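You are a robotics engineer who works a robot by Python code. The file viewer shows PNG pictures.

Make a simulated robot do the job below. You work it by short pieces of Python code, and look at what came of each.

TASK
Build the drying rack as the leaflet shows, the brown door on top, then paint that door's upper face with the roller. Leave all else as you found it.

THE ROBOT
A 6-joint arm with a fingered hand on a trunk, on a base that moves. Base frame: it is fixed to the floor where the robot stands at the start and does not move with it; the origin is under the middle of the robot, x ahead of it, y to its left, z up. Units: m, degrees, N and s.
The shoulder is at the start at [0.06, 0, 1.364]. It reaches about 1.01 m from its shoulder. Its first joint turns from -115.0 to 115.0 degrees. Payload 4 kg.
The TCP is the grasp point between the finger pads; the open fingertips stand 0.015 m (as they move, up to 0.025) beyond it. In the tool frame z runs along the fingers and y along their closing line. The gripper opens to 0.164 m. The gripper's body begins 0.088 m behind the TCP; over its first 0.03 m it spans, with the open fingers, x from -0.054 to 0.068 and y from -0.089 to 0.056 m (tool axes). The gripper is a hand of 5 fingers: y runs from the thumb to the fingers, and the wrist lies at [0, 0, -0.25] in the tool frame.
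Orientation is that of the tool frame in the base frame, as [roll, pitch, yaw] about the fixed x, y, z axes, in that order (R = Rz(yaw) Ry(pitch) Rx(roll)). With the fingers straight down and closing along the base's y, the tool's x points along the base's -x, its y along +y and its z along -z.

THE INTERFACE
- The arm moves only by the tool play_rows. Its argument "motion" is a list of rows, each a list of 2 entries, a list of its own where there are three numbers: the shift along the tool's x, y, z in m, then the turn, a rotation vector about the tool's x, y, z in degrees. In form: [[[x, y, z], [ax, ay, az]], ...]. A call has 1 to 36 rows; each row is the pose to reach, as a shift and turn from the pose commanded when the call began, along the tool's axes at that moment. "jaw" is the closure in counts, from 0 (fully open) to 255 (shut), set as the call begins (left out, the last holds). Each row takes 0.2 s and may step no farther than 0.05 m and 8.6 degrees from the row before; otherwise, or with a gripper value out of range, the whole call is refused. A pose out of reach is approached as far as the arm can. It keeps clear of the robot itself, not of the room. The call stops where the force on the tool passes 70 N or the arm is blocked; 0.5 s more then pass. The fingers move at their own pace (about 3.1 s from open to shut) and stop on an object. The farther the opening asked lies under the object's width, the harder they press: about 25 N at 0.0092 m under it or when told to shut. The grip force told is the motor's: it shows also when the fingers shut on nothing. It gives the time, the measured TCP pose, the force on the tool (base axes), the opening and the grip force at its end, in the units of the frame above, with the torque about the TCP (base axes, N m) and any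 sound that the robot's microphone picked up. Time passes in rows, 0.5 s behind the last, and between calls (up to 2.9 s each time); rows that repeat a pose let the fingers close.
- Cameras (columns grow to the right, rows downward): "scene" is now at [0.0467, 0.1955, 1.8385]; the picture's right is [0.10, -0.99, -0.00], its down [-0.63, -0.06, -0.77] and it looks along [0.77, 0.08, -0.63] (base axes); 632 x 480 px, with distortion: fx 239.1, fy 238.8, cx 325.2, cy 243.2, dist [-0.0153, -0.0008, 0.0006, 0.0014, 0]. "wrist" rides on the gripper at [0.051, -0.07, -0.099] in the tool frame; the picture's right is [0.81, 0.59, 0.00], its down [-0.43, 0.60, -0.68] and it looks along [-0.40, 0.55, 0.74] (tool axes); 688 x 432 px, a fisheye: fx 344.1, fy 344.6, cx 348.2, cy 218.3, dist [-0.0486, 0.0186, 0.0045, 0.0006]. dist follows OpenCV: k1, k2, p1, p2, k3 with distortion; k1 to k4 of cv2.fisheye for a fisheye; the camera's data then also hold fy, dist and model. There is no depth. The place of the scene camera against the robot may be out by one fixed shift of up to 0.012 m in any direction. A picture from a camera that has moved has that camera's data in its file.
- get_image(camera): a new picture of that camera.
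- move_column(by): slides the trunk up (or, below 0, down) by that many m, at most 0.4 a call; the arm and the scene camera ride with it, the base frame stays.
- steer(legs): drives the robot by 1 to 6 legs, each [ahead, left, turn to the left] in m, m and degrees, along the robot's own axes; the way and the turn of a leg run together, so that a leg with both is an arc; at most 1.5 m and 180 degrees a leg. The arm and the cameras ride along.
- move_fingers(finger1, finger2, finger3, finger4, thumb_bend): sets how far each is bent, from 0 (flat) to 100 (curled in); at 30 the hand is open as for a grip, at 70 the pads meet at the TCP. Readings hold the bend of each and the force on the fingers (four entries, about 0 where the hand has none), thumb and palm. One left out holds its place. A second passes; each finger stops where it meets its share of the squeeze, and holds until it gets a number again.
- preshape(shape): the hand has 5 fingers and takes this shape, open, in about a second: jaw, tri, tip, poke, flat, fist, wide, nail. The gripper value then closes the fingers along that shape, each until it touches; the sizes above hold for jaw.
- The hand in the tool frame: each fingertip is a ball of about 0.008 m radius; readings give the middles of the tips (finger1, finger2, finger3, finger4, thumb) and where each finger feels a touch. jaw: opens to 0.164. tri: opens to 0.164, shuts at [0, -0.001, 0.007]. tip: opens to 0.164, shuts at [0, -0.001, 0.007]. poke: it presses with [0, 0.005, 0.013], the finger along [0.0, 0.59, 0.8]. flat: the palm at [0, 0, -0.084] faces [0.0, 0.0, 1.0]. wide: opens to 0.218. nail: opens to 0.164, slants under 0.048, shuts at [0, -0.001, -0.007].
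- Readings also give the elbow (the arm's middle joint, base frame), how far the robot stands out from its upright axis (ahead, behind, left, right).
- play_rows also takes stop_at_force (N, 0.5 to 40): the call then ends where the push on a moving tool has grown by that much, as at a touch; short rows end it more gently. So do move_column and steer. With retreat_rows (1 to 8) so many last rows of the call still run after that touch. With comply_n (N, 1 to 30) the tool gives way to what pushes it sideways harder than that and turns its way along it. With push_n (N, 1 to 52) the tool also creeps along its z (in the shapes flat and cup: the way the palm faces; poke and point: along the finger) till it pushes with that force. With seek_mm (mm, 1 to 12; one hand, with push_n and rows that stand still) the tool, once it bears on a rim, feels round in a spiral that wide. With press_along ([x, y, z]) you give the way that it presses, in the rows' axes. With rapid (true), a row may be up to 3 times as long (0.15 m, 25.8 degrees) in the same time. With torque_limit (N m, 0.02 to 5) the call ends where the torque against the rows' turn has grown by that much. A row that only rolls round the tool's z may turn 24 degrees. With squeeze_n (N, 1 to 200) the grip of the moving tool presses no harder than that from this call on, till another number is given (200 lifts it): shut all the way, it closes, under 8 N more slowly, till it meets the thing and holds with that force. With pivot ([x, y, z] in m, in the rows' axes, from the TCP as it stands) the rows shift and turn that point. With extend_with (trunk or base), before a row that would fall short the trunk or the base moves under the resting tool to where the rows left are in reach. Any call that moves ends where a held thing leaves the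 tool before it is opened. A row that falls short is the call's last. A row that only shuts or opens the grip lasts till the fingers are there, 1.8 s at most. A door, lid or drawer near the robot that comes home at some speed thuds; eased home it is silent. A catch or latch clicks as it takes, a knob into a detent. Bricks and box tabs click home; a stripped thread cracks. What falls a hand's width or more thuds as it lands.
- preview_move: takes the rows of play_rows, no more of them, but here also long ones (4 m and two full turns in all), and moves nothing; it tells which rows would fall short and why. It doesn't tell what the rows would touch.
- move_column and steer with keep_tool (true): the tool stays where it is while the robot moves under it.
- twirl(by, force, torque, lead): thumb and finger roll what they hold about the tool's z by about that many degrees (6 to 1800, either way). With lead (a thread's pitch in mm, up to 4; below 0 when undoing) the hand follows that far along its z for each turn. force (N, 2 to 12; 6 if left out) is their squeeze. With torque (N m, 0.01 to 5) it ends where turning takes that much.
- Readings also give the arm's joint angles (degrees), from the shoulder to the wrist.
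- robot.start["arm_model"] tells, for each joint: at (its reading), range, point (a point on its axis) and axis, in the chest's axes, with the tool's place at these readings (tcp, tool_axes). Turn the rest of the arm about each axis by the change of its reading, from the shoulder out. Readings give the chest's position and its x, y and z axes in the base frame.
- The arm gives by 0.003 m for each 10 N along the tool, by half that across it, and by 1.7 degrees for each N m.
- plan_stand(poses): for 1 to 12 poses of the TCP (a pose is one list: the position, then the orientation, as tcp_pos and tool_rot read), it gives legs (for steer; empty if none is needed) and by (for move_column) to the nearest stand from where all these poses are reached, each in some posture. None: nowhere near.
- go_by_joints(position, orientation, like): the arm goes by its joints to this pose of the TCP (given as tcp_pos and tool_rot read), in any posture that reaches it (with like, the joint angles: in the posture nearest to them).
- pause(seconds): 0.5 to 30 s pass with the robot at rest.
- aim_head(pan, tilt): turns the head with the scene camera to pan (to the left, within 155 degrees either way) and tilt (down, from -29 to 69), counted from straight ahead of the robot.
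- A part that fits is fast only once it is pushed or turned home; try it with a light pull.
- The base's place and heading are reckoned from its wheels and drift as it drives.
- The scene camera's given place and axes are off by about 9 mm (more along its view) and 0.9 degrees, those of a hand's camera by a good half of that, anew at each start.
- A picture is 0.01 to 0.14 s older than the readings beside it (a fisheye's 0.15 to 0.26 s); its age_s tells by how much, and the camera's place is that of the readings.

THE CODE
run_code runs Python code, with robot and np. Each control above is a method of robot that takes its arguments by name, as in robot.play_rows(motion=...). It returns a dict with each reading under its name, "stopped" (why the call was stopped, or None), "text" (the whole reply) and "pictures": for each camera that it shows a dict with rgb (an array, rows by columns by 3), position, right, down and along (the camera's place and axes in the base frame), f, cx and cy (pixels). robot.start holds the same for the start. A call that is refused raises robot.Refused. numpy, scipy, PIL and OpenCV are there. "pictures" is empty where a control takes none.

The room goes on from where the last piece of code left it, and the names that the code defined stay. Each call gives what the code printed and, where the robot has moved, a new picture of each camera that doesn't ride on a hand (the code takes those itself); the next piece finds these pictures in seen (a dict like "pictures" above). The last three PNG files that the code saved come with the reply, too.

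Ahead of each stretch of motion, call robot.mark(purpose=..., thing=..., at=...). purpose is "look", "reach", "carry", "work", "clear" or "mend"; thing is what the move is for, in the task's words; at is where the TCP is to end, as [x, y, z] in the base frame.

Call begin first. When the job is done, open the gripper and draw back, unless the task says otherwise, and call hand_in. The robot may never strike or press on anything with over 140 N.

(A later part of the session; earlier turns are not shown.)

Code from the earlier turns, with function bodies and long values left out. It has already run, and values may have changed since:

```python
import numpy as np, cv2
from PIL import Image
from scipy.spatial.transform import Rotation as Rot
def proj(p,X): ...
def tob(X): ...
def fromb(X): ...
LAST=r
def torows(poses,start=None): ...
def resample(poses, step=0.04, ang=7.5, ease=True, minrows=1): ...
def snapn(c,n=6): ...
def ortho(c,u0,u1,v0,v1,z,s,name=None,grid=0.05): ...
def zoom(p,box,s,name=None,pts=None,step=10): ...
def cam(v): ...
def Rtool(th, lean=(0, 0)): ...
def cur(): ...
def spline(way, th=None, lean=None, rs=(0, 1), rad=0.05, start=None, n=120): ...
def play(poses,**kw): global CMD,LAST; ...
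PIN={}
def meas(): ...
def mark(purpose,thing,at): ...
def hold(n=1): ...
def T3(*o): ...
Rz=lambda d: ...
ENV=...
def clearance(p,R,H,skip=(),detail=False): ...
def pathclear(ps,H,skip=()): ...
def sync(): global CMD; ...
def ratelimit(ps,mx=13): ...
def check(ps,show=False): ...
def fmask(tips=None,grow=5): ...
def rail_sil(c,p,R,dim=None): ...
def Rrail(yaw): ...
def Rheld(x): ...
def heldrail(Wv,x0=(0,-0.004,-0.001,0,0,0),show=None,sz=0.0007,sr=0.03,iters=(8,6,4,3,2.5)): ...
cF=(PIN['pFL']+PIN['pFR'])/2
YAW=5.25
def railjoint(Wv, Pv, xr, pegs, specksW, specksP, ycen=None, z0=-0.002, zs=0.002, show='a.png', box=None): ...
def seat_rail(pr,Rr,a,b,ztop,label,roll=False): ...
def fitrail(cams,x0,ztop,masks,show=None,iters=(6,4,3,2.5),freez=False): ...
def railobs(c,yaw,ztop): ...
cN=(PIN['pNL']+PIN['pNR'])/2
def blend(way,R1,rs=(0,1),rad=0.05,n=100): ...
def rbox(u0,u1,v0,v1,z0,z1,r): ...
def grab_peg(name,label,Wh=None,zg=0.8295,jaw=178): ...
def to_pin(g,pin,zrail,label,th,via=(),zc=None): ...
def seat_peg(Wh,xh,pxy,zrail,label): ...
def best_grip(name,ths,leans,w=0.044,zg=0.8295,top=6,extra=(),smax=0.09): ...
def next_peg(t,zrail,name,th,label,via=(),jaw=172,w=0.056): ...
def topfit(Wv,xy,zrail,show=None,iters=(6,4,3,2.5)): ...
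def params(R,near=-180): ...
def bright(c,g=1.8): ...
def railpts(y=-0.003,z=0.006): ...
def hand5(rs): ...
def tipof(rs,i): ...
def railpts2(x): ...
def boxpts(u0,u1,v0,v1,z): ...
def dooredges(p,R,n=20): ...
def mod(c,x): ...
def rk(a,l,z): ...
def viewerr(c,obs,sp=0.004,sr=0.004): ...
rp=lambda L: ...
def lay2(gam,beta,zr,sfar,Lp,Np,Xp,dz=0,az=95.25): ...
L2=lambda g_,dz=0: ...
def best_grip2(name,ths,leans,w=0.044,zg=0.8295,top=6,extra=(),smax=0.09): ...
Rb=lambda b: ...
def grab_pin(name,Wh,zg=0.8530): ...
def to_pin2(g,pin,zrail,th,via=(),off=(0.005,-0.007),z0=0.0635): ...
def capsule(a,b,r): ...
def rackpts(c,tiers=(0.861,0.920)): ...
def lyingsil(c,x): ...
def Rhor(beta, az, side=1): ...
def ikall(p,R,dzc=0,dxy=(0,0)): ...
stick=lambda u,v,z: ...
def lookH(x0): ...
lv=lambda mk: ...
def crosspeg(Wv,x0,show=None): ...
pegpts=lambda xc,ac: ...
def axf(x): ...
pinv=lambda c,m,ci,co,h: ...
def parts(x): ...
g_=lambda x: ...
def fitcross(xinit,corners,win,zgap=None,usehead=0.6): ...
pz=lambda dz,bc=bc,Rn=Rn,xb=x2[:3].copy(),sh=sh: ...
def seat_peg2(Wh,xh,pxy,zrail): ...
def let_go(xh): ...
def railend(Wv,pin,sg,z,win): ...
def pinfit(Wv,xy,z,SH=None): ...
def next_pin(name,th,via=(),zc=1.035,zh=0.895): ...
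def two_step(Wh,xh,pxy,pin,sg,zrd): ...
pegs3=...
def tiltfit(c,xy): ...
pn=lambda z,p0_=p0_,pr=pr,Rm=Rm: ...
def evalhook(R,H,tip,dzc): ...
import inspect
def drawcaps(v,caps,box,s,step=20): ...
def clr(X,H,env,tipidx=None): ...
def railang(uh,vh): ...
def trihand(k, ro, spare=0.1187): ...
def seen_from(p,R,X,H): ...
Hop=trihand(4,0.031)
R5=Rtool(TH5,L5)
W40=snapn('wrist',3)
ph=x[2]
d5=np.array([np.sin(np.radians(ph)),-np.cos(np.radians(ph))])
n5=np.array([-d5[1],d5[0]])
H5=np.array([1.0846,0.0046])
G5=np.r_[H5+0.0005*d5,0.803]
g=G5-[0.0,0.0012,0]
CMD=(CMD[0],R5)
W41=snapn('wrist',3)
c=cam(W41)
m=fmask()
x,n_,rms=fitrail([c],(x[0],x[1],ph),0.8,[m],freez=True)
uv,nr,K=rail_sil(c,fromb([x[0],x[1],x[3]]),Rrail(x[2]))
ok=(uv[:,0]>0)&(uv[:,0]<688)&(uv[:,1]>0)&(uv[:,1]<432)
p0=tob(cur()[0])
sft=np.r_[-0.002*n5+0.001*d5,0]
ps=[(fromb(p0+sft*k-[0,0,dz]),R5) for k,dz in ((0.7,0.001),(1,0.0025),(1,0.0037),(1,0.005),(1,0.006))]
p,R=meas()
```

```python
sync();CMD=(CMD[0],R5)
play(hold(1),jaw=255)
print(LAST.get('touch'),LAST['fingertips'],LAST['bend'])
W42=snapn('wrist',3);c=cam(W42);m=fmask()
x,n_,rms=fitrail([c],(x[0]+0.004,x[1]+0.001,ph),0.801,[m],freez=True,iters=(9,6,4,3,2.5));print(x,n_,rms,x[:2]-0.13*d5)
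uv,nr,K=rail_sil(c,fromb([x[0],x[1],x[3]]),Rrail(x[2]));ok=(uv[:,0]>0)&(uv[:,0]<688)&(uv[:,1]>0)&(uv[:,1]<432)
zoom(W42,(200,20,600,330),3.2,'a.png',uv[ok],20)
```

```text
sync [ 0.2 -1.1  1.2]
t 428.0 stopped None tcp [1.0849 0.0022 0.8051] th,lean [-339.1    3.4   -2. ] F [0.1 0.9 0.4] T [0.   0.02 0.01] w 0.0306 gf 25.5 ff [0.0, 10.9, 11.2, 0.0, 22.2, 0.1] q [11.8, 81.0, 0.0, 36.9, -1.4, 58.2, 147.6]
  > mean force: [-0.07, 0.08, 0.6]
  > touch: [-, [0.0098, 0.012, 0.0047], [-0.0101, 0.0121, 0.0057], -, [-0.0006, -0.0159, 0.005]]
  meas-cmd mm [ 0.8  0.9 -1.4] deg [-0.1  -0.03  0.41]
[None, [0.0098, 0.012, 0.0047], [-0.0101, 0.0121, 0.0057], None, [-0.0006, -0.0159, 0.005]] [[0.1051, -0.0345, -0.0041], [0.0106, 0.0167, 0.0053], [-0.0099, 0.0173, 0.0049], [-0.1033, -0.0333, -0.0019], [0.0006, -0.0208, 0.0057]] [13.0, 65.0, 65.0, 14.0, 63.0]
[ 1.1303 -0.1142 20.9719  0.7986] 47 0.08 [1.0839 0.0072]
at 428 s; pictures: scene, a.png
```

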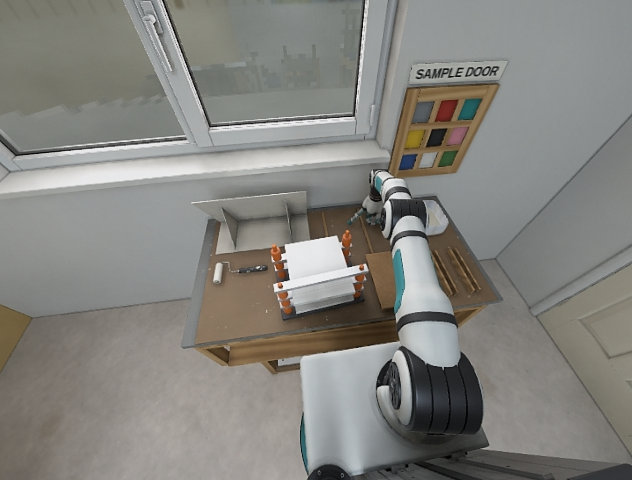

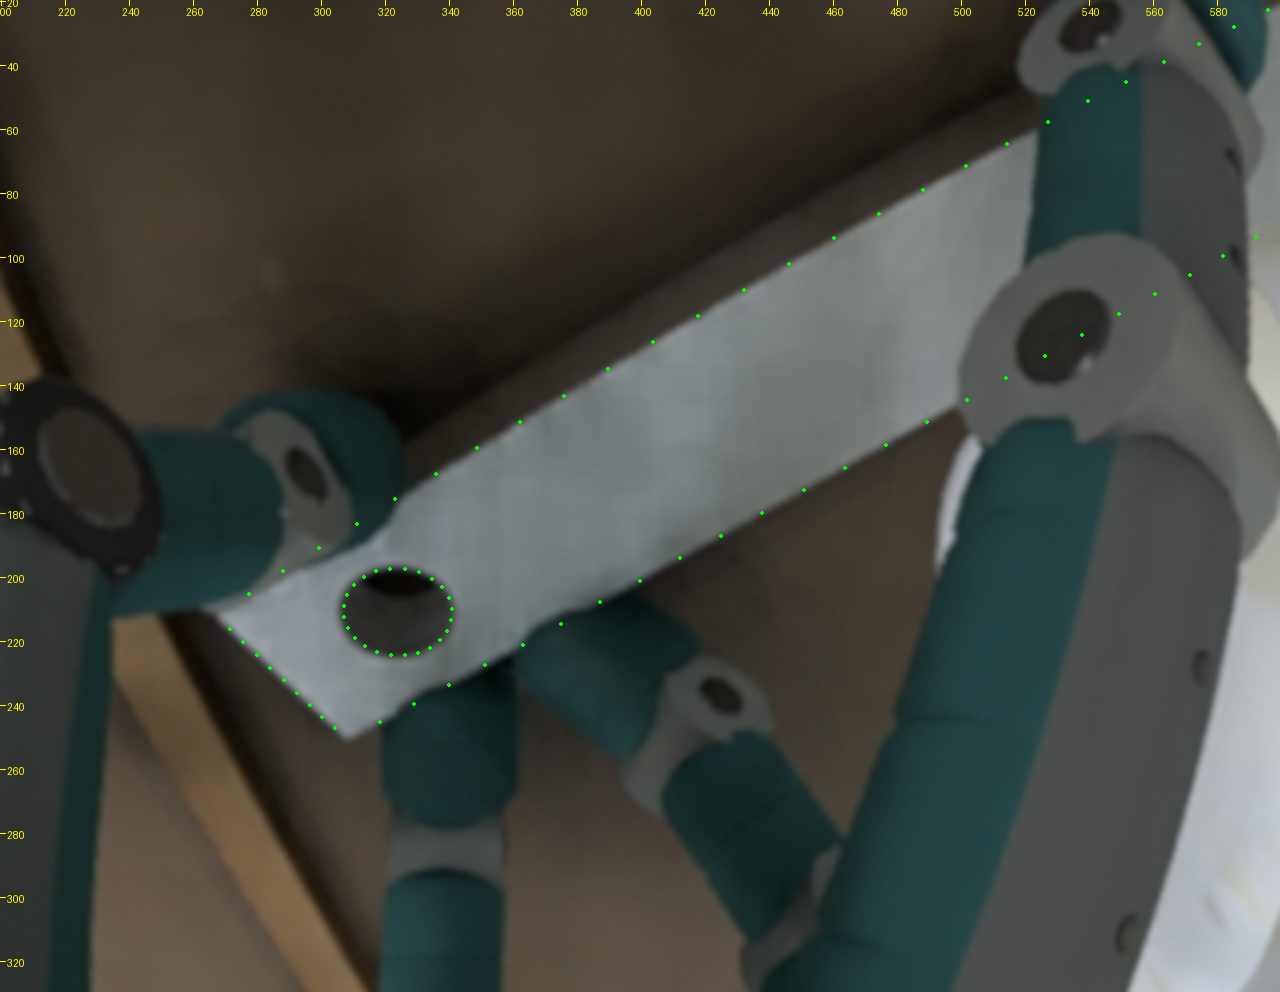

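```python
p0=tob(cur()[0]);Rp=Rz(7.5)@R5
pr=np.r_[x[:2],0.7995];pm,Rm=meas()
loc=[np.r_[pr[:2]+a*d5+b*n5,pr[2]+cz] for a in np.linspace(-0.15,0.15,31) for b in (-0.0141,0.0141) for cz in (0,-0.014)]
RP=np.c_[(fromb(np.array(loc))-pm)@Rm,np.zeros(len(loc)),np.full(len(loc),9)]
END=np.array([0.985,0.222])
d=blend([p0+[0.001,0,0.0135],(1.087,0.075,p0[2]+0.015),(1.058,0.155,p0[2]+0.018),np.r_[END,p0[2]+0.017]],Rp,rs=(0.35,1),rad=0.05,n=200)
# keep the first lift upright and let the tail hang a little
first=[(fromb(p0+[0.0005,0,dz]),Rot.from_rotvec(fromb(np.r_[n5,0])*np.radians(k)).as_matrix()@R5) for dz,k in ((0.007,0.5),(0.013,1.0))]
print([ (tob(R@RP[-1,:3]+p)).round(4) for p,R in [(pm,Rm)]+first],[ (tob(R@RP[1,:3]+p)).round(4) for p,R in [(pm,Rm)]+first])
st=first[-1]
dd=spline([(1.087,0.075,p0[2]+0.015),(1.058,0.155,p0[2]+0.018),np.r_[END,p0[2]+0.016]],th=params(Rp,-330)[0],lean=params(Rp,-330)[1],rs=(0.3,1),rad=0.05,start=st)
ps=first+resample(dd,step=0.022);check(ps)
Hg=hand5([0.09,0.02,0.02,0.09,0.022]);Hg2=hand5([0.1187,0.02,0.02,0.1187,0.022])
for p,R in ps: print(tob(p).round(3),clearance(p,R,RP,('rail5','bench'),True)[:2],clearance(p,R,Hg,('rail5','bench'),True)[:1],clearance(p,R,Hg2,('rail5','bench'),True)[:1])
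```

```text
[array([ 1.197 , -0.2493,  0.7855]), array([ 1.1949, -0.2508,  0.791 ]), array([ 1.1948, -0.2506,  0.7946])] [array([1.0636, 0.0208, 0.7855]), array([1.0633, 0.0203, 0.7941]), array([1.0633, 0.0205, 0.8004])]
rows 15 ik err 0.0 q min [ -6.  58.   0.  34.  -3.  38. 147.] max [ 12.  82.   0.  80.  -0.  61. 160.] max step 5.0
[1.085 0.001 0.813] [('tray', -0.0074, 9), ('trayhandle', 0.0028, 9)] [('trayhandle', 0.0101, 0)] [('trayhandle', 0.0158, 1)]
[1.085 0.001 0.819] [('tray', -0.0075, 9), ('trayhandle', -0.0026, 9)] [('trayhandle', 0.011, 0)] [('trayhandle', 0.0192, 1)]
[1.085 0.013 0.82 ] [('tray', -0.0032, 9), ('trayhandle', -0.0019, 9)] [('trayhandle', 0.0143, 0)] [('bat1', 0.0222, 4)]
[1.086 0.035 0.82 ] [('trayhandle', -0.0027, 9), ('tray', 0.0049, 9)] [('bat1', 0.0126, 2)] [('bat1', 0.0126, 2)]
[1.085 0.057 0.821] [('trayhandle', 0.0005, 9), ('bat1', 0.0092, 9)] [('bat1', 0.014, 1)] [('bat1', 0.014, 1)]
[1.082 0.079 0.822] [('trayhandle', 0.0044, 9), ('bat1', 0.0093, 9)] [('bat1', 0.0176, 1)] [('bat1', 0.0176, 1)]
[1.077 0.1   0.822] [('trayhandle', 0.0086, 9), ('bat1', 0.0097, 9)] [('bat1', 0.0214, 0)] [('bat2', 0.0308, 3)]
[1.07  0.121 0.823] [('bat1', 0.0103, 9), ('trayhandle', 0.0121, 9)] [('bat2', 0.0182, 3)] [('bat2', 0.031, 3)]
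[1.061 0.141 0.824] [('bat1', 0.0106, 9), ('trayhandle', 0.0143, 9)] [('bat2', 0.0136, 3)] [('bat2', 0.0381, 3)]
[1.048 0.159 0.824] [('bat1', 0.0108, 9), ('trayhandle', 0.0149, 9)] [('bat2', 0.0176, 3)] [('leafbase', 0.0408, 3)]
[1.034 0.176 0.824] [('bat1', 0.0109, 9), ('trayhandle', 0.014, 9)] [('bat2', 0.0289, 3)] [('leafbase', 0.0337, 3)]
[1.019 0.191 0.823] [('bat1', 0.0109, 9), ('trayhandle', 0.0115, 9)] [('leafbase', 0.025, 3)] [('bat2', 0.0278, 4)]
[1.003 0.206 0.823] [('bat1', 0.0107, 9), ('bat2', 0.0114, 9)] [('leafbase', 0.0185, 3)] [('bat2', 0.0191, 4)]
[0.991 0.217 0.823] [('bat1', 0.0106, 9), ('bat2', 0.011, 9)] [('bat2', 0.0154, 2)] [('bat2', 0.0154, 2)]
[0.985 0.222 0.822] [('bat1', 0.0105, 9), ('bat2', 0.0109, 9)] [('door1', 0.0112, 2)] [('door1', 0.0112, 2)]
at 428 s; pictures: none, as the robot has not moved
```

```python
Rp=Rz(9.5)@R5;END=np.array([0.995,0.219])
tl=lambda k,R,nn:Rot.from_rotvec(fromb(np.r_[nn,0])*np.radians(k)).as_matrix()@R
first=[(fromb(p0+[du,dv,dz]),tl(k,R5,n5)) for du,dv,dz,k in ((0.001,0.0005,0.007,1.0),(0.003,0.002,0.0125,2.0))]
dd=spline([(1.089,0.075,p0[2]+0.0145),(1.062,0.152,p0[2]+0.018),np.r_[END,p0[2]+0.016]],th=params(Rp,-330)[0],lean=params(Rp,-330)[1],rs=(0.22,1),rad=0.05,start=first[-1])
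ps=first+resample(dd,step=0.02);check(ps)
for p,R in ps[:7]+ps[-3:]: print(tob(p).round(3),clearance(p,R,RP,('rail5',),True)[:3],clearance(p,R,Hop,('rail5','bench'),True)[:2])
print(robot.preview_move(motion=torows(ps))['text'][:100])
```

```text
rows 16 ik err 0.0 q min [ -6.  59.   0.  30.  -3.  39. 146.] max [ 12.  83.   0.  77.   1.  63. 157.] max step 4.0
[1.085 0.002 0.813] [('tray', -0.0069, 9), ('bench', 0.0026, 9), ('trayhandle', 0.0034, 9)] [('trayhandle', 0.006, 1), ('tray', 0.024, 1)]
[1.087 0.003 0.819] [('tray', -0.0048, 9), ('trayhandle', -0.0005, 9), ('bench', 0.0033, 9)] [('trayhandle', 0.0094, 1), ('sill', 0.0226, 8)]
[1.087 0.014 0.819] [('tray', -0.0008, 9), ('trayhandle', 0.0001, 9), ('bench', 0.0036, 9)] [('bat1', 0.0176, 2), ('trayhandle', 0.019, 1)]
[1.088 0.033 0.82 ] [('trayhandle', 0.0, 9), ('bench', 0.0042, 9), ('tray', 0.0066, 9)] [('bat1', 0.0113, 2), ('sill', 0.0219, 8)]
[1.087 0.053 0.82 ] [('trayhandle', 0.003, 9), ('bench', 0.0047, 9), ('bat1', 0.0083, 9)] [('bat1', 0.0157, 2), ('sill', 0.0225, 8)]
[1.085 0.072 0.821] [('bench', 0.0058, 9), ('trayhandle', 0.0073, 9), ('bat1', 0.0083, 9)] [('bat1', 0.0134, 1), ('sill', 0.0246, 8)]
[1.082 0.091 0.822] [('bench', 0.0074, 9), ('bat1', 0.0084, 9), ('trayhandle', 0.0122, 9)] [('bat1', 0.0158, 1), ('sill', 0.0284, 8)]
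[1.01  0.204 0.823] [('bat1', 0.0105, 9), ('bat2', 0.0114, 9), ('bench', 0.0161, 9)] [('bat2', 0.0184, 4), ('door1', 0.0224, 2)]
[1.    0.214 0.823] [('bat1', 0.0105, 9), ('bat2', 0.011, 9), ('bench', 0.0163, 9)] [('door1', 0.0127, 2), ('bat2', 0.0147, 2)]
[0.995 0.219 0.822] [('bat1', 0.0105, 9), ('bat2', 0.0109, 9), ('bench', 0.0164, 9)] [('door1', 0.0083, 2), ('bat2', 0.0134, 2)]
every row is in reach
fingertips at the last pose, as now bent (base frame): [[1.053, -0.262, 0.833]
at 428 s; pictures: scene
```

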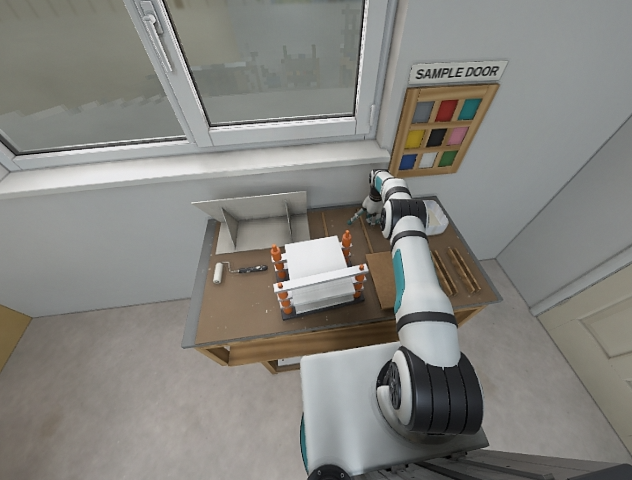

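```python
END=np.array([1.0,0.219])
dd=spline([(1.089,0.075,p0[2]+0.0145),(1.064,0.152,p0[2]+0.018),np.r_[END,p0[2]+0.015]],th=params(Rp,-330)[0],lean=params(Rp,-330)[1],rs=(0.22,1),rad=0.05,start=first[-1])
ps=first+resample(dd,step=0.02)
mark('carry','rail',np.r_[END,p0[2]+0.006])
play(ps[:4],stop_at_force=6)
if not LAST['stopped'] and LAST['grip_width']>0.025:
    play(ps[4:])
    print(LAST.get('touch'))
    W43=snapn('wrist',3);Image.fromarray(W43['rgb']).resize((1376,864),Image.BICUBIC).save('a.png')
```

```text
t 430.1 stopped None tcp [1.0868 0.0337 0.819 ] th,lean [-339.4    2.7   -0.4] F [-0.2  0.2 -1.1] T [0.05 0.03 0.01] w 0.0303 gf 24.8 ff [0.1, 12.2, 14.2, 0.0, 26.5, 0.0] q [9.8, 79.4, 0.0, 37.9, 0.4, 59.8, 149.1]
  > touch: [-, [0.0098, 0.0114, 0.0055], [-0.0114, 0.0111, 0.0045], -, [0.0009, -0.0165, 0.0047]]
  meas-cmd mm [-0.9  0.6 -0.8] deg [-0.31 -0.03  0.11]
t 433.7 stopped None tcp [1.0002 0.2199 0.8203] th,lean [-329.9    3.7   -1.2] F [ 0.6  0.6 -1.5] T [0.05 0.03 0.03] w 0.0299 gf 25.0 ff [0.1, 12.9, 14.9, 0.0, 28.0, 0.0] q [-5.7, 59.8, 0.0, 76.7, -2.4, 39.8, 157.0]
  > touch: [-, [0.0107, 0.011, 0.0049], [-0.0113, 0.0114, 0.0055], -, [0.0004, -0.0169, 0.0048]]
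  meas-cmd mm [ 0.2  0.9 -1.2] deg [ 0.13 -0.04  0.11]
[None, [0.0107, 0.011, 0.0049], [-0.0113, 0.0114, 0.0055], None, [0.0004, -0.0169, 0.0048]]
at 434 s; pictures: scene, a.png
```

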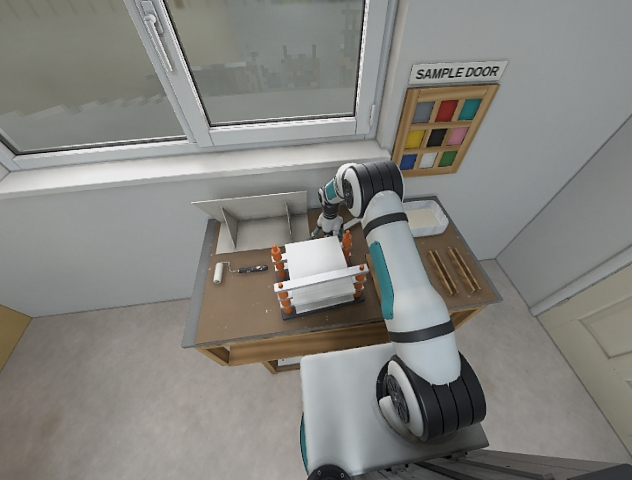

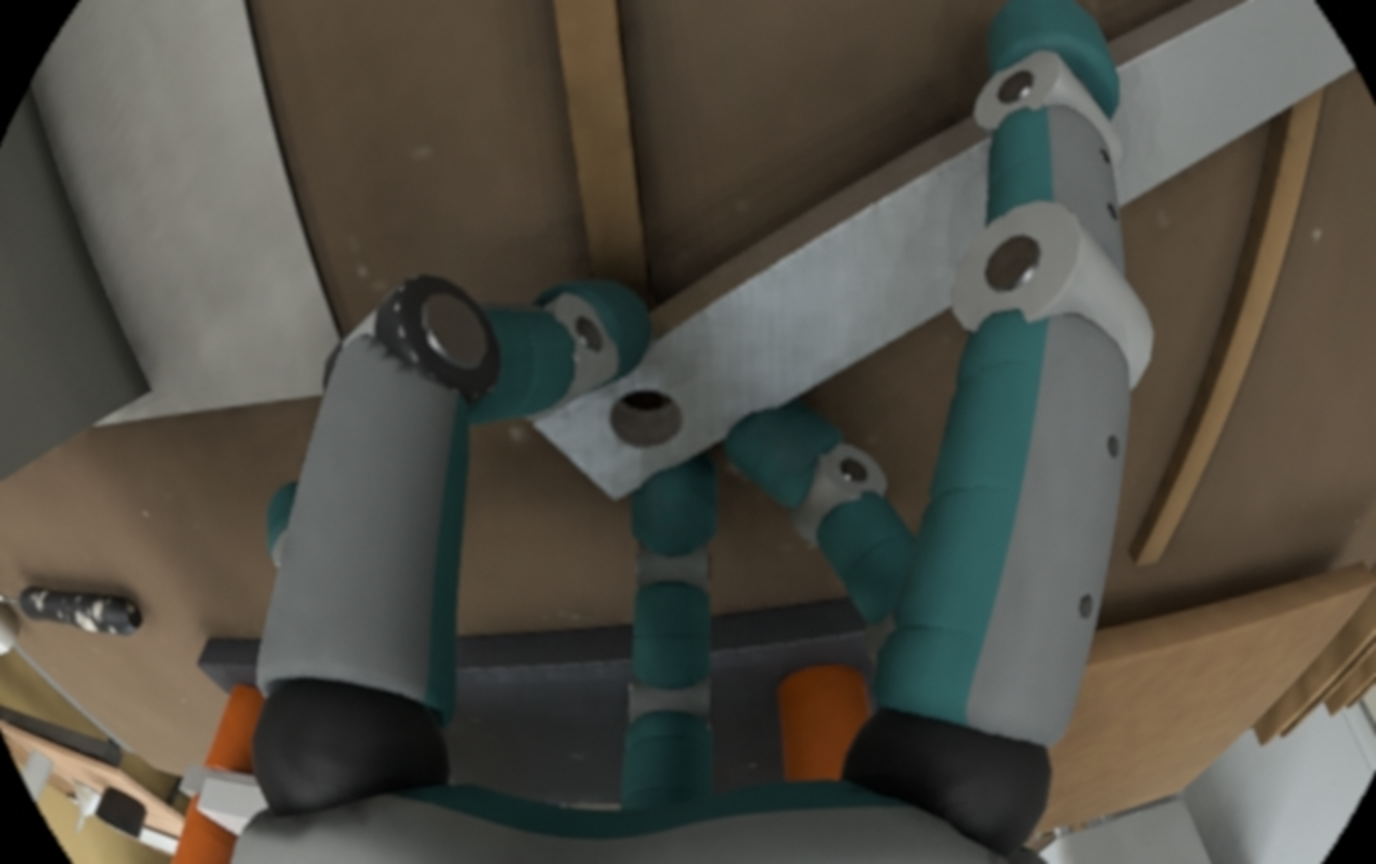

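```python
p0=tob(cur()[0])
ps=[(fromb(p0+[0,0.002,0]*np.array(min(1,dz/0.004))-[0,0,dz]),Rp) for dz in (0.004,0.007,0.0085,0.010,0.0115,0.013)]
play(ps,stop_at_force=3.0)
print(LAST.get('touch'))
sync();CMD=(CMD[0],Rp)
W44=snapn('wrist',3);ortho(cam(W44),0.93,1.2,-0.08,0.3,0.806,3200,'a.png',grid=0.02)
```

```text
t 435.3 stopped stopped in row 6: the force on the tool changed by as much as was asked; the commanded pose now lies on the row's line, as far along as the tool got tcp [1.0001 0.2199 0.8135] th,lean [-329.9    3.7   -1.3] F [0.5 0.5 0.5] T [-0.01 -0.    0.  ] w 0.0298 gf 24.7 ff [0.0, 14.0, 13.9, 0.1, 28.2, 0.0] q [-6.0, 60.8, 0.0, 76.2, -2.6, 39.4, 157.4]
  > touch: [-, [0.0117, 0.0112, 0.0054], [-0.0123, 0.0107, 0.0061], -, [0.0001, -0.0172, 0.0054]]
  > stopped in row 6: the force on the tool changed by as much as was asked; the commanded pose now lies on the row's line, as far along as the tool got
[None, [0.0117, 0.0112, 0.0054], [-0.0123, 0.0107, 0.0061], None, [0.0001, -0.0172, 0.0054]]
sync [-0.4  1.4 -0.2]
at 435 s; pictures: scene, a.png
```

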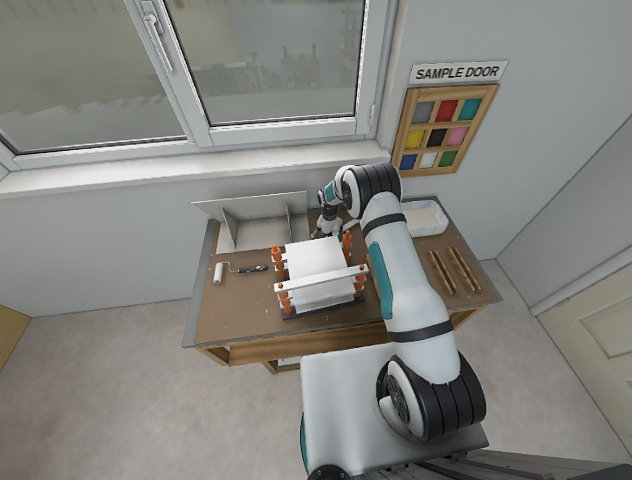

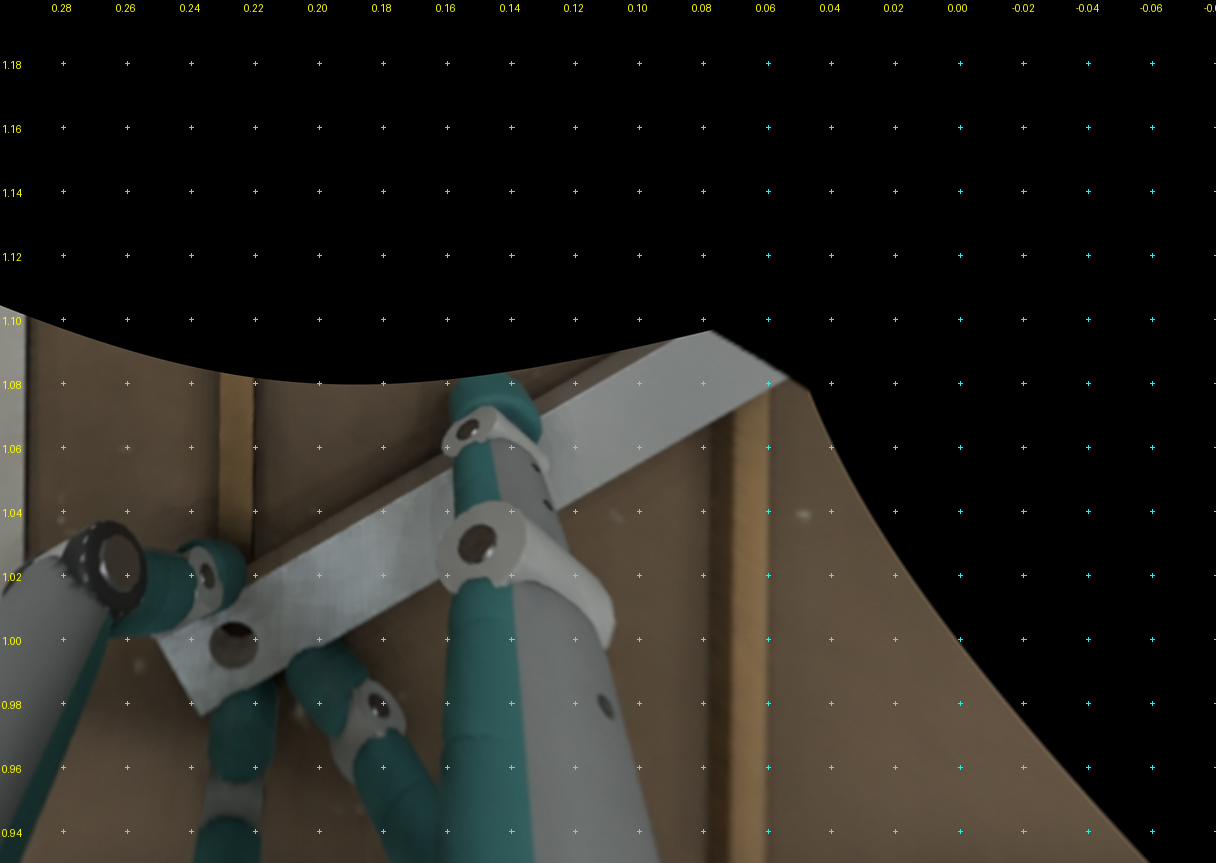

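```python
c=cam(W44);m=fmask()
ph=29.5;d5=np.array([np.sin(np.radians(ph)),-np.cos(np.radians(ph))]);cc=np.array([0.9985,0.2265])+0.13*d5
x,n_,rms=fitrail([c],(cc[0],cc[1],ph),0.806,[m],freez=True);print(x,n_,rms)
ph=x[2];d5=np.array([np.sin(np.radians(ph)),-np.cos(np.radians(ph))]);n5=np.array([-d5[1],d5[0]])
pm,Rm=meas();off=x[:2]-tob(pm)[:2];print('along',off@d5,'across',off@n5)
ENV['rail5']=railobs(x[:2],ph,0.8075)
p0=tob(cur()[0]);G=np.r_[p0[:2]+(off@d5)*d5,0.8075]
RG=Rtool(ph-360+0.2,(0.5,0))
d=blend([p0+np.r_[0.03*d5,0.001],G+np.r_[-0.03*d5,0.003],G],RG,rs=(0.1,0.9),rad=0.02)
ps=resample(d,step=0.025);check(ps)
Ho2=hand5([0.1187,0.031,0.031,0.1187,0.031])
for p,R in ps: print(tob(p).round(4),clearance(p,R,Ho2,(),True))
```

```text
[ 1.0634  0.1142 30.0038  0.806 ] 51 0.09
along 0.12315270403252647 across 0.0019797063149699988
rows 7 ik err 0.0 q min [ -6.  61.   0.  49.  -3.  40. 146.] max [  4.  75.   0.  75.   0.  56. 157.] max step 6.0
[1.0057 0.2109 0.8137] [('rail5', 0.0035, 2), ('bat2', 0.0082, 4), ('bench', 0.0109, 2), ('door1', 0.0243, 2)]
[1.0166 0.192  0.8138] [('rail5', 0.0035, 2), ('bench', 0.0112, 2), ('bat2', 0.0164, 4), ('leafbase', 0.0235, 3)]
[1.0275 0.1731 0.8128] [('rail5', 0.0036, 1), ('bench', 0.0107, 2), ('leafbase', 0.0257, 3), ('bat2', 0.0318, 4)]
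[1.0384 0.1542 0.8114] [('rail5', 0.0036, 1), ('bench', 0.0098, 2), ('bat1', 0.0328, 0), ('leafbase', 0.037, 3)]
[1.0493 0.1353 0.8098] [('rail5', 0.0037, 1), ('bench', 0.0086, 2), ('bat1', 0.0219, 0), ('bat2', 0.0244, 3)]
[1.0575 0.1212 0.8083] [('rail5', 0.0037, 1), ('bench', 0.0072, 2), ('bat2', 0.0184, 3), ('bat1', 0.0192, 0)]
[1.0613 0.1146 0.8075] [('rail5', 0.0037, 1), ('bench', 0.0064, 2), ('bat2', 0.0175, 3), ('bat1', 0.0192, 0)]
at 435 s; pictures: none, as the robot has not moved
```

```python
mark('reach','rail',G)
play(hold(1),jaw=178)
if max(LAST['finger forces'])<1.0:
    play(ps)
    W45=snapn('wrist',3);c=cam(W45);m=fmask()
    x2,n_,rms=fitrail([c],(x[0],x[1],ph),0.807,[m],freez=True);print(x2,n_,rms)
    off=x2[:2]-tob(meas()[0])[:2];print('along',off@d5,'across',off@n5,LAST['finger forces'])
    Image.fromarray(W45['rgb']).resize((1376,864),Image.BICUBIC).save('a.png')
```

```text
t 437.4 stopped None tcp [0.999  0.2226 0.8154] th,lean [-330.     3.4   -1.3] F [-0.5  0.2  4.4] T [ 0.03  0.16 -0.02] w 0.0522 gf 0.0 ff [0.0, 0.1, 4.4, 0.1, 0.0, 0.1] q [-5.9, 60.8, 0.0, 76.0, -2.4, 39.8, 157.3]
  > mean force: [0.24, 0.01, 2.01]
  > touch: [-, -, [-0.0225, 0.0268, 0.0152], -, -]
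  meas-cmd mm [-0.7  1.3  2.1] deg [ 0.07  0.27 -0.  ]
at 437 s; pictures: scene
```

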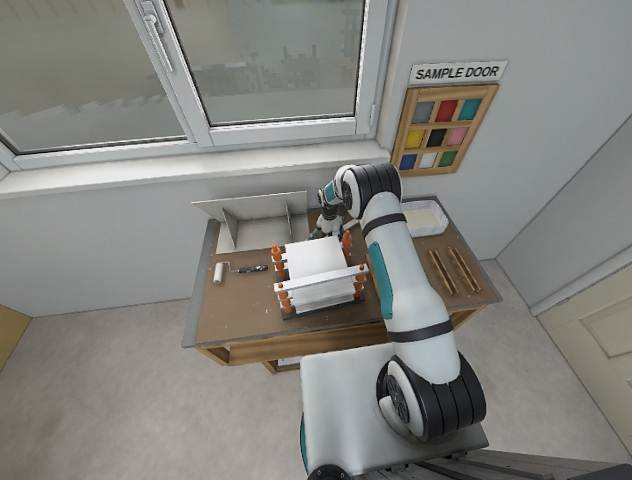

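```python
p0=tob(cur()[0]);G[2]=0.8095
d=blend([p0+[0,0,0.005],p0+np.r_[0.03*d5,0.005],G+np.r_[-0.03*d5,0.005],G],RG,rs=(0.1,0.9),rad=0.02)
ps=[(fromb(p0+[0,0,0.004]),cur()[1])]+resample(d[5:],step=0.026);check(ps)
play(ps)
W45=snapn('wrist',3);c=cam(W45);m=fmask()
x2,n_,rms=fitrail([c],(x[0],x[1],ph),0.809,[m],freez=True);print(x2,n_,rms)
off=x2[:2]-tob(meas()[0])[:2];print('along',off@d5,'across',off@n5,LAST['finger forces'])
Image.fromarray(W45['rgb']).resize((1376,864),Image.BICUBIC).save('a.png')
```

```text
rows 7 ik err 0.0 q min [ -6.  61.   0.  49.  -3.  40. 146.] max [  4.  75.   0.  76.   0.  56. 157.] max step 6.0
t 439.8 stopped None tcp [1.0617 0.1144 0.8088] th,lean [-329.9    0.5   -0.1] F [ 0.2 -0.2  0.3] T [-0.01 -0.01 -0.01] w 0.0512 gf 0.0 ff [0.1, 0.1, 0.0, 0.0, 0.0, 0.1] q [3.7, 73.6, 0.0, 50.8, -0.1, 54.8, 145.8]
  meas-cmd mm [ 0.4 -0.2 -0.7] deg [-0.14 -0.05 -0.06]
[ 1.0635  0.1126 29.9002  0.8064] 47 0.09
along 0.0025090598796927094 across 0.0007034926652652766 [0.1, 0.1, 0.0, 0.0, 0.0, 0.1]
at 440 s; pictures: scene, a.png
```

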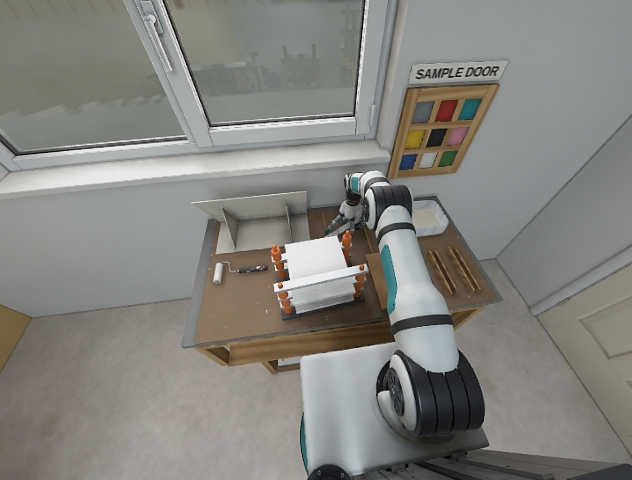

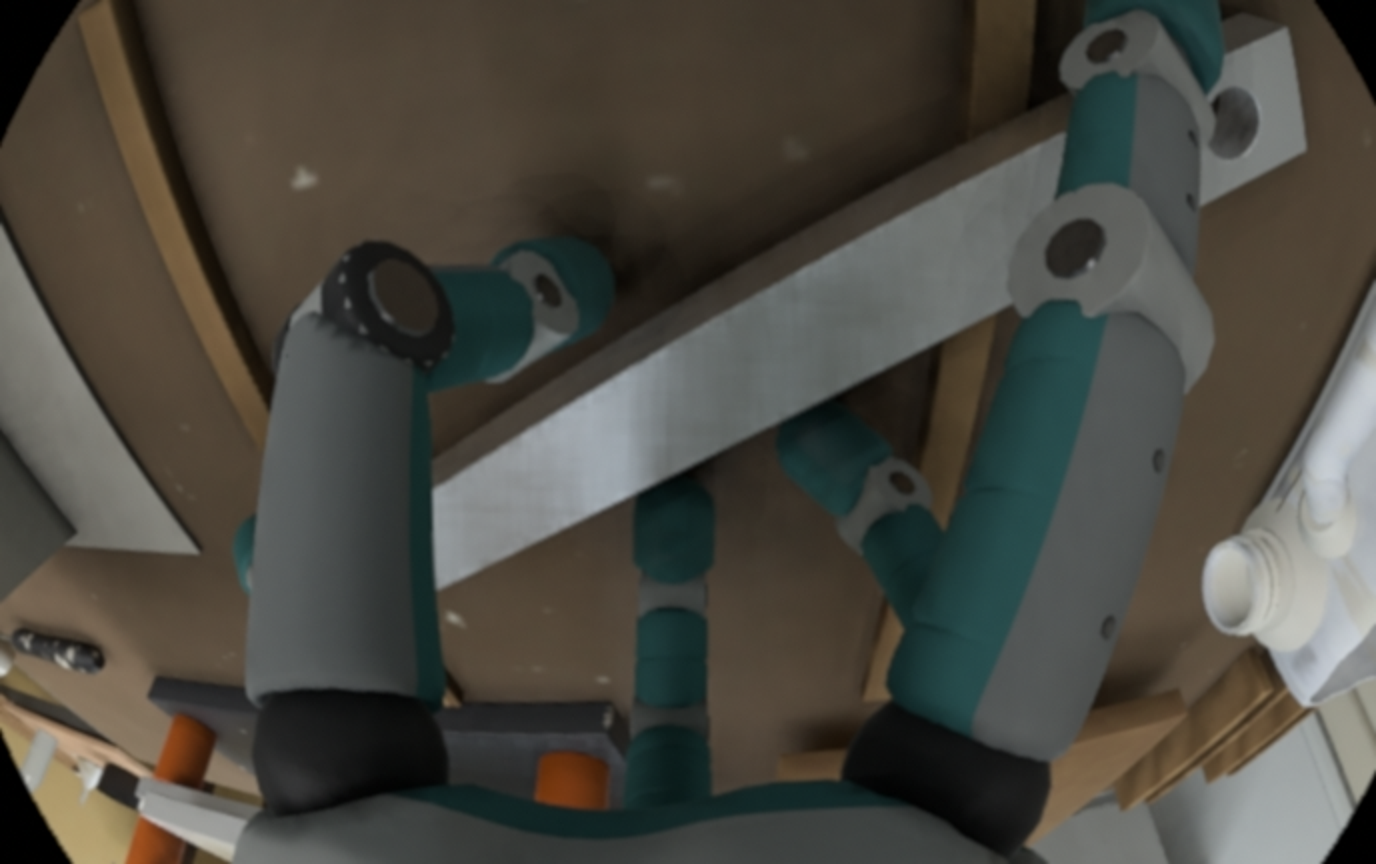

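```python
play(hold(1),jaw=255)
print(LAST.get('touch'))
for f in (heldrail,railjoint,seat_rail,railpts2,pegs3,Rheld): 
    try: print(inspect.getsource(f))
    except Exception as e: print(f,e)
print(cF,cN,PIN)
```

```text
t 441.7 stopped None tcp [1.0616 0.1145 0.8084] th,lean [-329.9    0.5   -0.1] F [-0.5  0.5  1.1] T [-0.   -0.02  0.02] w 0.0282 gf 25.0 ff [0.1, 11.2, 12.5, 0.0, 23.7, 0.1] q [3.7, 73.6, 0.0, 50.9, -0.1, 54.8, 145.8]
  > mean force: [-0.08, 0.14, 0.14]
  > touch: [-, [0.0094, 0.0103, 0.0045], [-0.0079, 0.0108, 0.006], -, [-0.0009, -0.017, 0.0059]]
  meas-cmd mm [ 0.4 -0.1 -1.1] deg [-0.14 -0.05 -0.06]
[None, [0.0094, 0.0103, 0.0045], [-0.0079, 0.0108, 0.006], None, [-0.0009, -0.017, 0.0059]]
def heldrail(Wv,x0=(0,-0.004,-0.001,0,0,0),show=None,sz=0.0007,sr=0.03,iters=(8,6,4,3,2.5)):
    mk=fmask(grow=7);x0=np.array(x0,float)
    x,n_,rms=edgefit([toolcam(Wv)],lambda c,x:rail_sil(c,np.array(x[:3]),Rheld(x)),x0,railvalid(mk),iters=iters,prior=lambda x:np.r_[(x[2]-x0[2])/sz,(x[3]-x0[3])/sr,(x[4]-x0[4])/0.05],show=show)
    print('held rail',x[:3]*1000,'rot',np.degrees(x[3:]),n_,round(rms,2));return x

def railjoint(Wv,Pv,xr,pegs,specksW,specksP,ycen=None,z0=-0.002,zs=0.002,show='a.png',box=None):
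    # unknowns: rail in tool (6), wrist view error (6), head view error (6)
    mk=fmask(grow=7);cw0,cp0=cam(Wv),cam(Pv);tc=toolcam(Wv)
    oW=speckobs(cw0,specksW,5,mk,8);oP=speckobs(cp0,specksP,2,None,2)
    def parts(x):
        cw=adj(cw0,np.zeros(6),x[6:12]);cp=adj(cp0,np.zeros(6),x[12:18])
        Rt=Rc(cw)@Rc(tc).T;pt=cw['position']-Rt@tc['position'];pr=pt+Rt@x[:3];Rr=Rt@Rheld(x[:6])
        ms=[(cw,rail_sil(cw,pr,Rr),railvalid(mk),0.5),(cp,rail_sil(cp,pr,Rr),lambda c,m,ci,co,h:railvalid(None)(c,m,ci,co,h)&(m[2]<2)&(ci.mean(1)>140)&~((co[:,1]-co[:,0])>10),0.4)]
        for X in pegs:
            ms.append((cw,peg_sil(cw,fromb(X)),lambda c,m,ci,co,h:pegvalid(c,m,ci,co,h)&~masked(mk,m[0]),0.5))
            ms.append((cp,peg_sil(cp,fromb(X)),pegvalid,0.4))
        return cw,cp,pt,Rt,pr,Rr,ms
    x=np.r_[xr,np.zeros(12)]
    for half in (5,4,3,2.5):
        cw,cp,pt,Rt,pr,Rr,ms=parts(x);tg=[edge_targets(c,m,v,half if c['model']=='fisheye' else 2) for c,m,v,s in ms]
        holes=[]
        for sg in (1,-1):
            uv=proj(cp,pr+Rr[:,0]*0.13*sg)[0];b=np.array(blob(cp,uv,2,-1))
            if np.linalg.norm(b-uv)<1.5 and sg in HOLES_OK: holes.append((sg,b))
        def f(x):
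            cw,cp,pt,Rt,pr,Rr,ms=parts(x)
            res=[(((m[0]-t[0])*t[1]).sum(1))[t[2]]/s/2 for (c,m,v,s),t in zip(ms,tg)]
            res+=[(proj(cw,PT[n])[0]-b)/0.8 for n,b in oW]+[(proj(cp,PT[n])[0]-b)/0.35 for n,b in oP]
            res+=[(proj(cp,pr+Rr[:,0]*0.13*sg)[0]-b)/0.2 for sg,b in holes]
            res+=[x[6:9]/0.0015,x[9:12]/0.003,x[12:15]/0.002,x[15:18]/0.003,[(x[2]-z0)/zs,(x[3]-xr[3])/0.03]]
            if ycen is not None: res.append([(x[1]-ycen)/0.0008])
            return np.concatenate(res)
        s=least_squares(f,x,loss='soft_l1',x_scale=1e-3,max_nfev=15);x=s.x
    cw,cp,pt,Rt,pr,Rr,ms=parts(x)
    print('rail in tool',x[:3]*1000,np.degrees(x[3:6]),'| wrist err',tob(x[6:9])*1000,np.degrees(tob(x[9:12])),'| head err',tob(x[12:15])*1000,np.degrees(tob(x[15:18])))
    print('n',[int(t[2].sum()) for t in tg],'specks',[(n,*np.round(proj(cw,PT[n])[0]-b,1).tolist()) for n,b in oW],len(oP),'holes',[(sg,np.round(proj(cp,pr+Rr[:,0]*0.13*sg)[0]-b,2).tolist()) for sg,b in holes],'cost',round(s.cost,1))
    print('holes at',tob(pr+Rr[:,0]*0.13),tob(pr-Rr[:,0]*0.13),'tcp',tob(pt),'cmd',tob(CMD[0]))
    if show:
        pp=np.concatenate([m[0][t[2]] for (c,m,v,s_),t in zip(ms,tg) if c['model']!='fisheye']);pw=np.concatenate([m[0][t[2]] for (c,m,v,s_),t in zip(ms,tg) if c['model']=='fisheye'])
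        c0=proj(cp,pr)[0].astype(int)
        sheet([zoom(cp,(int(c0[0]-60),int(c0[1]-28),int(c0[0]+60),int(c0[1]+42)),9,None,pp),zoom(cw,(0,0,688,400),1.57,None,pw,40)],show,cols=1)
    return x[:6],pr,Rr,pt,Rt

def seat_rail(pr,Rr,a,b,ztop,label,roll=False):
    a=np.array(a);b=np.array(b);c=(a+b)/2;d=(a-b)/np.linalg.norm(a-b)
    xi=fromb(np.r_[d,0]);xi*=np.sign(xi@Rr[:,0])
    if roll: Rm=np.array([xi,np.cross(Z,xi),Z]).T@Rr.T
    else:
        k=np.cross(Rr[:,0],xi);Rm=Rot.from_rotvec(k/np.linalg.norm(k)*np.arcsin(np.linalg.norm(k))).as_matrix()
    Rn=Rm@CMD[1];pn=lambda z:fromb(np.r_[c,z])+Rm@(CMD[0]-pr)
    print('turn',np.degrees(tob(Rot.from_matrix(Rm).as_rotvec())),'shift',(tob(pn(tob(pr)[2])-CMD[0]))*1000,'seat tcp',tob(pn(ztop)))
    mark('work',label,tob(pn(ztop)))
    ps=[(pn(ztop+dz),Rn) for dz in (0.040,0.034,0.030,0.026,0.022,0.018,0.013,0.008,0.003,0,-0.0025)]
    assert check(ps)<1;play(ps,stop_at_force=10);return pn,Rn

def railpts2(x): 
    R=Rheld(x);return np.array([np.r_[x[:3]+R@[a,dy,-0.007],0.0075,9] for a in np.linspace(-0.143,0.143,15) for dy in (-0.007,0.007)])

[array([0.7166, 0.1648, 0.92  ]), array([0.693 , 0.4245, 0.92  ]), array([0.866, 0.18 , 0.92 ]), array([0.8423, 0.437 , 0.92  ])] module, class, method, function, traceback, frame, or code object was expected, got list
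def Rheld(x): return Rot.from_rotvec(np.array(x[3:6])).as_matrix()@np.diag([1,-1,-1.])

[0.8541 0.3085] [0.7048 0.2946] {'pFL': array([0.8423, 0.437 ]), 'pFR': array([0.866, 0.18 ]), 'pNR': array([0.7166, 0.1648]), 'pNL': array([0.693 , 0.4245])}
at 442 s; pictures: scene
```

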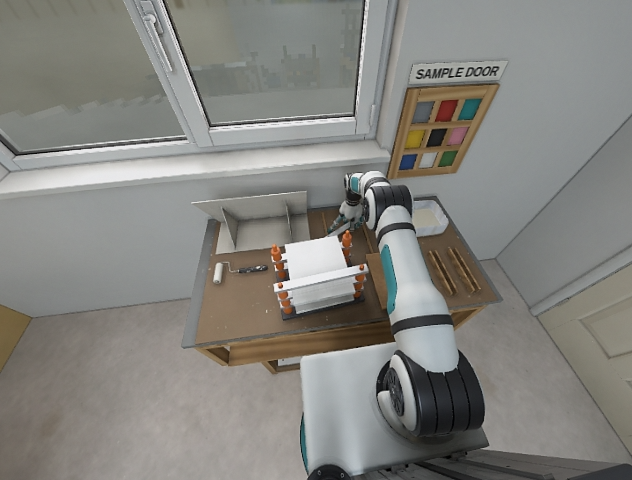

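```python
W46=snapn('wrist',3)
xr=heldrail(W46,(0.002,-0.0032,0.0024,0,0,0),sz=0.001)
RP=railpts2(xr)
ENV.pop('rail5',None)
p0=tob(cur()[0]);THF=-180+YAW
hov=np.r_[cF,1.031]
d=spline([p0+[-0.004,-0.002,0.06],(1.02,0.085,1.0),(0.96,0.13,1.058),np.r_[cF+[0.01,-0.03],1.055],hov],th=THF,lean=(0,0),rs=(0.16,0.86),rad=0.07,n=200)
ps=ratelimit(resample(d,step=0.035,ang=8));check(ps)
Hg=hand5([0.1,0.02,0.02,0.1,0.022])
for p,R in ps: print(tob(p).round(3),round(params(R,-250)[0]),clearance(p,R,RP,(),True)[:2],clearance(p,R,Hg,(),True)[:1])
```

```text
held rail [ 2.5838 -0.6152  2.1767] rot [-1.9003  0.2996 -0.6508] 52 0.09
rows 25 ik err 0.0 q min [-16.  23.   0.  50.   0.  51.   5.] max [  6.  74.   0. 104.   0.  62. 146.] max step 8.0
[1.06  0.114 0.829] -330 [('bat2', 0.0188, 9), ('bat1', 0.0206, 9)] [('bench', 0.0277, 2)]
[1.056 0.111 0.863] -330 [('trayhandle', 0.0443, 9), ('bat2', 0.053, 9)] [('sill', 0.0449, 8)]
[1.049 0.106 0.896] -327 [('door1', 0.052, 9), ('door2', 0.0603, 9)] [('sill', 0.0363, 6)]
[1.042 0.102 0.921] -320 [('door2', 0.0318, 9), ('door1', 0.0443, 9)] [('sill', 0.0193, 6)]
[1.037 0.098 0.941] -312 [('door2', 0.0251, 9), ('t3FR', 0.0372, 9)] [('sill', 0.0168, 6)]
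[1.031 0.095 0.959] -304 [('t3FR', 0.0226, 9), ('door2', 0.0314, 9)] [('sill', 0.0254, 6)]
[1.025 0.094 0.974] -296 [('t3FR', 0.017, 9), ('t2FR', 0.0373, 9)] [('sill', 0.0367, 6)]
[1.018 0.094 0.989] -288 [('t3FR', 0.0228, 9), ('t2FR', 0.0497, 9)] [('sill', 0.05, 6)]
[1.011 0.096 1.002] -280 [('t3FR', 0.0403, 9), ('sill', 0.058, 9)] [('t3FR', 0.053, 3)]
[1.003 0.099 1.014] -272 [('sill', 0.0471, 9), ('t3FR', 0.0579, 9)] [('t3FR', 0.0516, 3)]
[0.994 0.105 1.024] -264 [('sill', 0.0401, 9), ('t3FR', 0.0721, 9)] [('t3FR', 0.0554, 3)]
[0.985 0.111 1.033] -256 [('sill', 0.0397, 9), ('t3FR', 0.0811, 9)] [('t3FR', 0.0618, 3)]
[0.976 0.12  1.04 ] -248 [('sill', 0.0471, 9), ('t3FR', 0.0852, 9)] [('t3FR', 0.0689, 3)]
[0.967 0.129 1.046] -240 [('sill', 0.0608, 9), ('t3FR', 0.0852, 9)] [('t3FR', 0.0753, 3)]
[0.958 0.139 1.05 ] -232 [('leaf', 0.0617, 9), ('sill', 0.0791, 9)] [('leaf', 0.0755, 0)]
[0.949 0.151 1.054] -224 [('leaf', 0.0343, 9), ('t3FR', 0.0764, 9)] [('leaf', 0.0677, 0)]
[0.94  0.163 1.056] -216 [('leaf', 0.018, 9), ('t3FR', 0.0704, 9)] [('t3FR', 0.0663, 4)]
[0.93  0.176 1.057] -208 [('leaf', 0.0252, 9), ('t3FR', 0.0635, 9)] [('t3FR', 0.0607, 4)]
[0.921 0.19  1.057] -200 [('leaf', 0.0529, 9), ('t3FR', 0.0575, 9)] [('t3FR', 0.0573, 4)]
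[0.911 0.206 1.056] -192 [('t3FR', 0.052, 9), ('leaf', 0.0825, 9)] [('t3FR', 0.057, 4)]
[0.899 0.224 1.056] -184 [('t3FR', 0.0489, 9), ('t3FL', 0.0903, 9)] [('t3FR', 0.0613, 4)]
[0.884 0.248 1.054] -176 [('t3FR', 0.0456, 9), ('t3FL', 0.0609, 9)] [('t3FR', 0.0563, 3)]
[0.867 0.278 1.049] -175 [('t3FR', 0.0384, 9), ('t3FL', 0.0405, 9)] [('t3FR', 0.0481, 3)]
[0.857 0.299 1.038] -175 [('t3FR', 0.0278, 9), ('t3FL', 0.0293, 9)] [('t3FR', 0.0457, 3)]
[0.854 0.308 1.031] -175 [('t3FR', 0.0208, 9), ('t3FL', 0.0219, 9)] [('t3FL', 0.0454, 0)]
at 442 s; pictures: none, as the robot has not moved
```

```python
best=None
for a in ((1.01,0.05,0.97),(1.0,0.04,0.97),(1.0,0.06,1.0),(1.01,0.04,0.95)):
  for b in ((0.92,0.10,1.055),(0.90,0.12,1.055),(0.93,0.08,1.055)):
    for r0 in (0.14,0.2):
      d=spline([p0+[-0.008,-0.003,0.07],a,b,np.r_[cF+[0.004,-0.03],1.052],hov],th=THF,lean=(0,0),rs=(r0,0.86),rad=0.07,n=200)
      q=resample(d,step=0.04,ang=8)
      cl=min(min(clearance(p,R,RP),clearance(p,R,Hg)) for p,R in q[2:-2])
      if best is None or cl>best[0]: best=(cl,a,b,r0,q)
print(best[:4]);ps=ratelimit(best[4]);check(ps)
if best[0]>0.025:
    mark('carry','rail',hov)
    play(ps)
    W47=snapn('wrist',4);P21=snapn('scene',8)
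    xr=heldrail(W47,xr,sz=0.001)
    print(LAST.get('touch'))
    tt=LAST['touch'];ycen=((tt[1][1]+tt[2][1])/2+tt[4][1])/2;print(ycen)
    xj,pr,Rr,pt,Rt=railjoint(W47,P21,xr,pegs3,['t2'],['t1','t2','t3','t5'],ycen,z0=xr[2],zs=0.002)
```

```text
(np.float64(0.02437300880086047), (1.01, 0.04, 0.95), (0.93, 0.08, 1.055), 0.2)
rows 26 ik err 0.0 q min [-16.  22.   0.  50.   0.  51.   4.] max [ 10.  74.   0. 105.   0.  58. 146.] max step 9.0
at 442 s; pictures: none, as the robot has not moved
```

```python
pathclear(ps[2:-2],RP);pathclear(ps[2:-2],Hg)
mark('carry','rail',hov)
play(ps)
W47=snapn('wrist',4);P21=snapn('scene',8)
xr=heldrail(W47,xr,sz=0.001)
print(LAST.get('touch'))
tt=LAST['touch'];ycen=((tt[1][1]+tt[2][1])/2+tt[4][1])/2;print(ycen)
xj,pr,Rr,pt,Rt=railjoint(W47,P21,xr,pegs3,['t2'],['t1','t2','t3','t5'],ycen,z0=xr[2],zs=0.002)
```

```text
clearance 3 [('t3FR', 0.0244, 9), ('railF2', 0.025, 9), ('t2FR', 0.0347, 9), ('door2', 0.0597, 9)]
clearance 1 [('sill', 0.0309, 6), ('wall', 0.0895, 6), ('door2', 0.0913, 3), ('door1', 0.1009, 3)]
t 447.9 stopped None tcp [0.8533 0.3083 1.0323] th,lean [-174.8    0.    -0.1] F [ 0.1 -0.4 -2.2] T [ 0.04 -0.03  0.02] w 0.0273 gf 25.1 ff [0.0, 13.8, 15.0, 0.0, 29.0, 0.0] q [-16.2, 23.7, 0.0, 104.8, 0.1, 51.4, 10.4]
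  > touch: [-, [0.0106, 0.0091, 0.006], [-0.0097, 0.009, 0.006], -, [0.0003, -0.0192, 0.0069]]
  meas-cmd mm [-0.9 -0.2  1.3] deg [-0.1  -0.01 -0.01]
held rail [ 0.7041 -2.0895  2.019 ] rot [-0.3952  0.22   -0.3996] 59 0.2
[None, [0.0106, 0.0091, 0.006], [-0.0097, 0.009, 0.006], None, [0.0003, -0.0192, 0.0069]]
-0.005075
rail in tool [ 0.8264 -2.5474  1.4493] [-0.3657 -0.1307 -0.1127] | wrist err [ 0.5162 -0.8142 -2.6458] [ 0.0216 -0.0338 -0.195 ] | head err [-1.8325  0.0174 -2.0762] [ 0.082   0.0949 -0.1359]
n [59, 73, 43, 24, 0, 15, 0, 37, 7, 27] specks [] 2 holes [(1, [-0.03, 0.24]), (-1, [0.01, -0.07])] cost 20.7
holes at [0.8386 0.4372 1.0243] [0.8623 0.1783 1.0245] tcp [0.853  0.3071 1.0258] cmd [0.8541 0.3085 1.031 ]
at 448 s; pictures: scene, a.png
```

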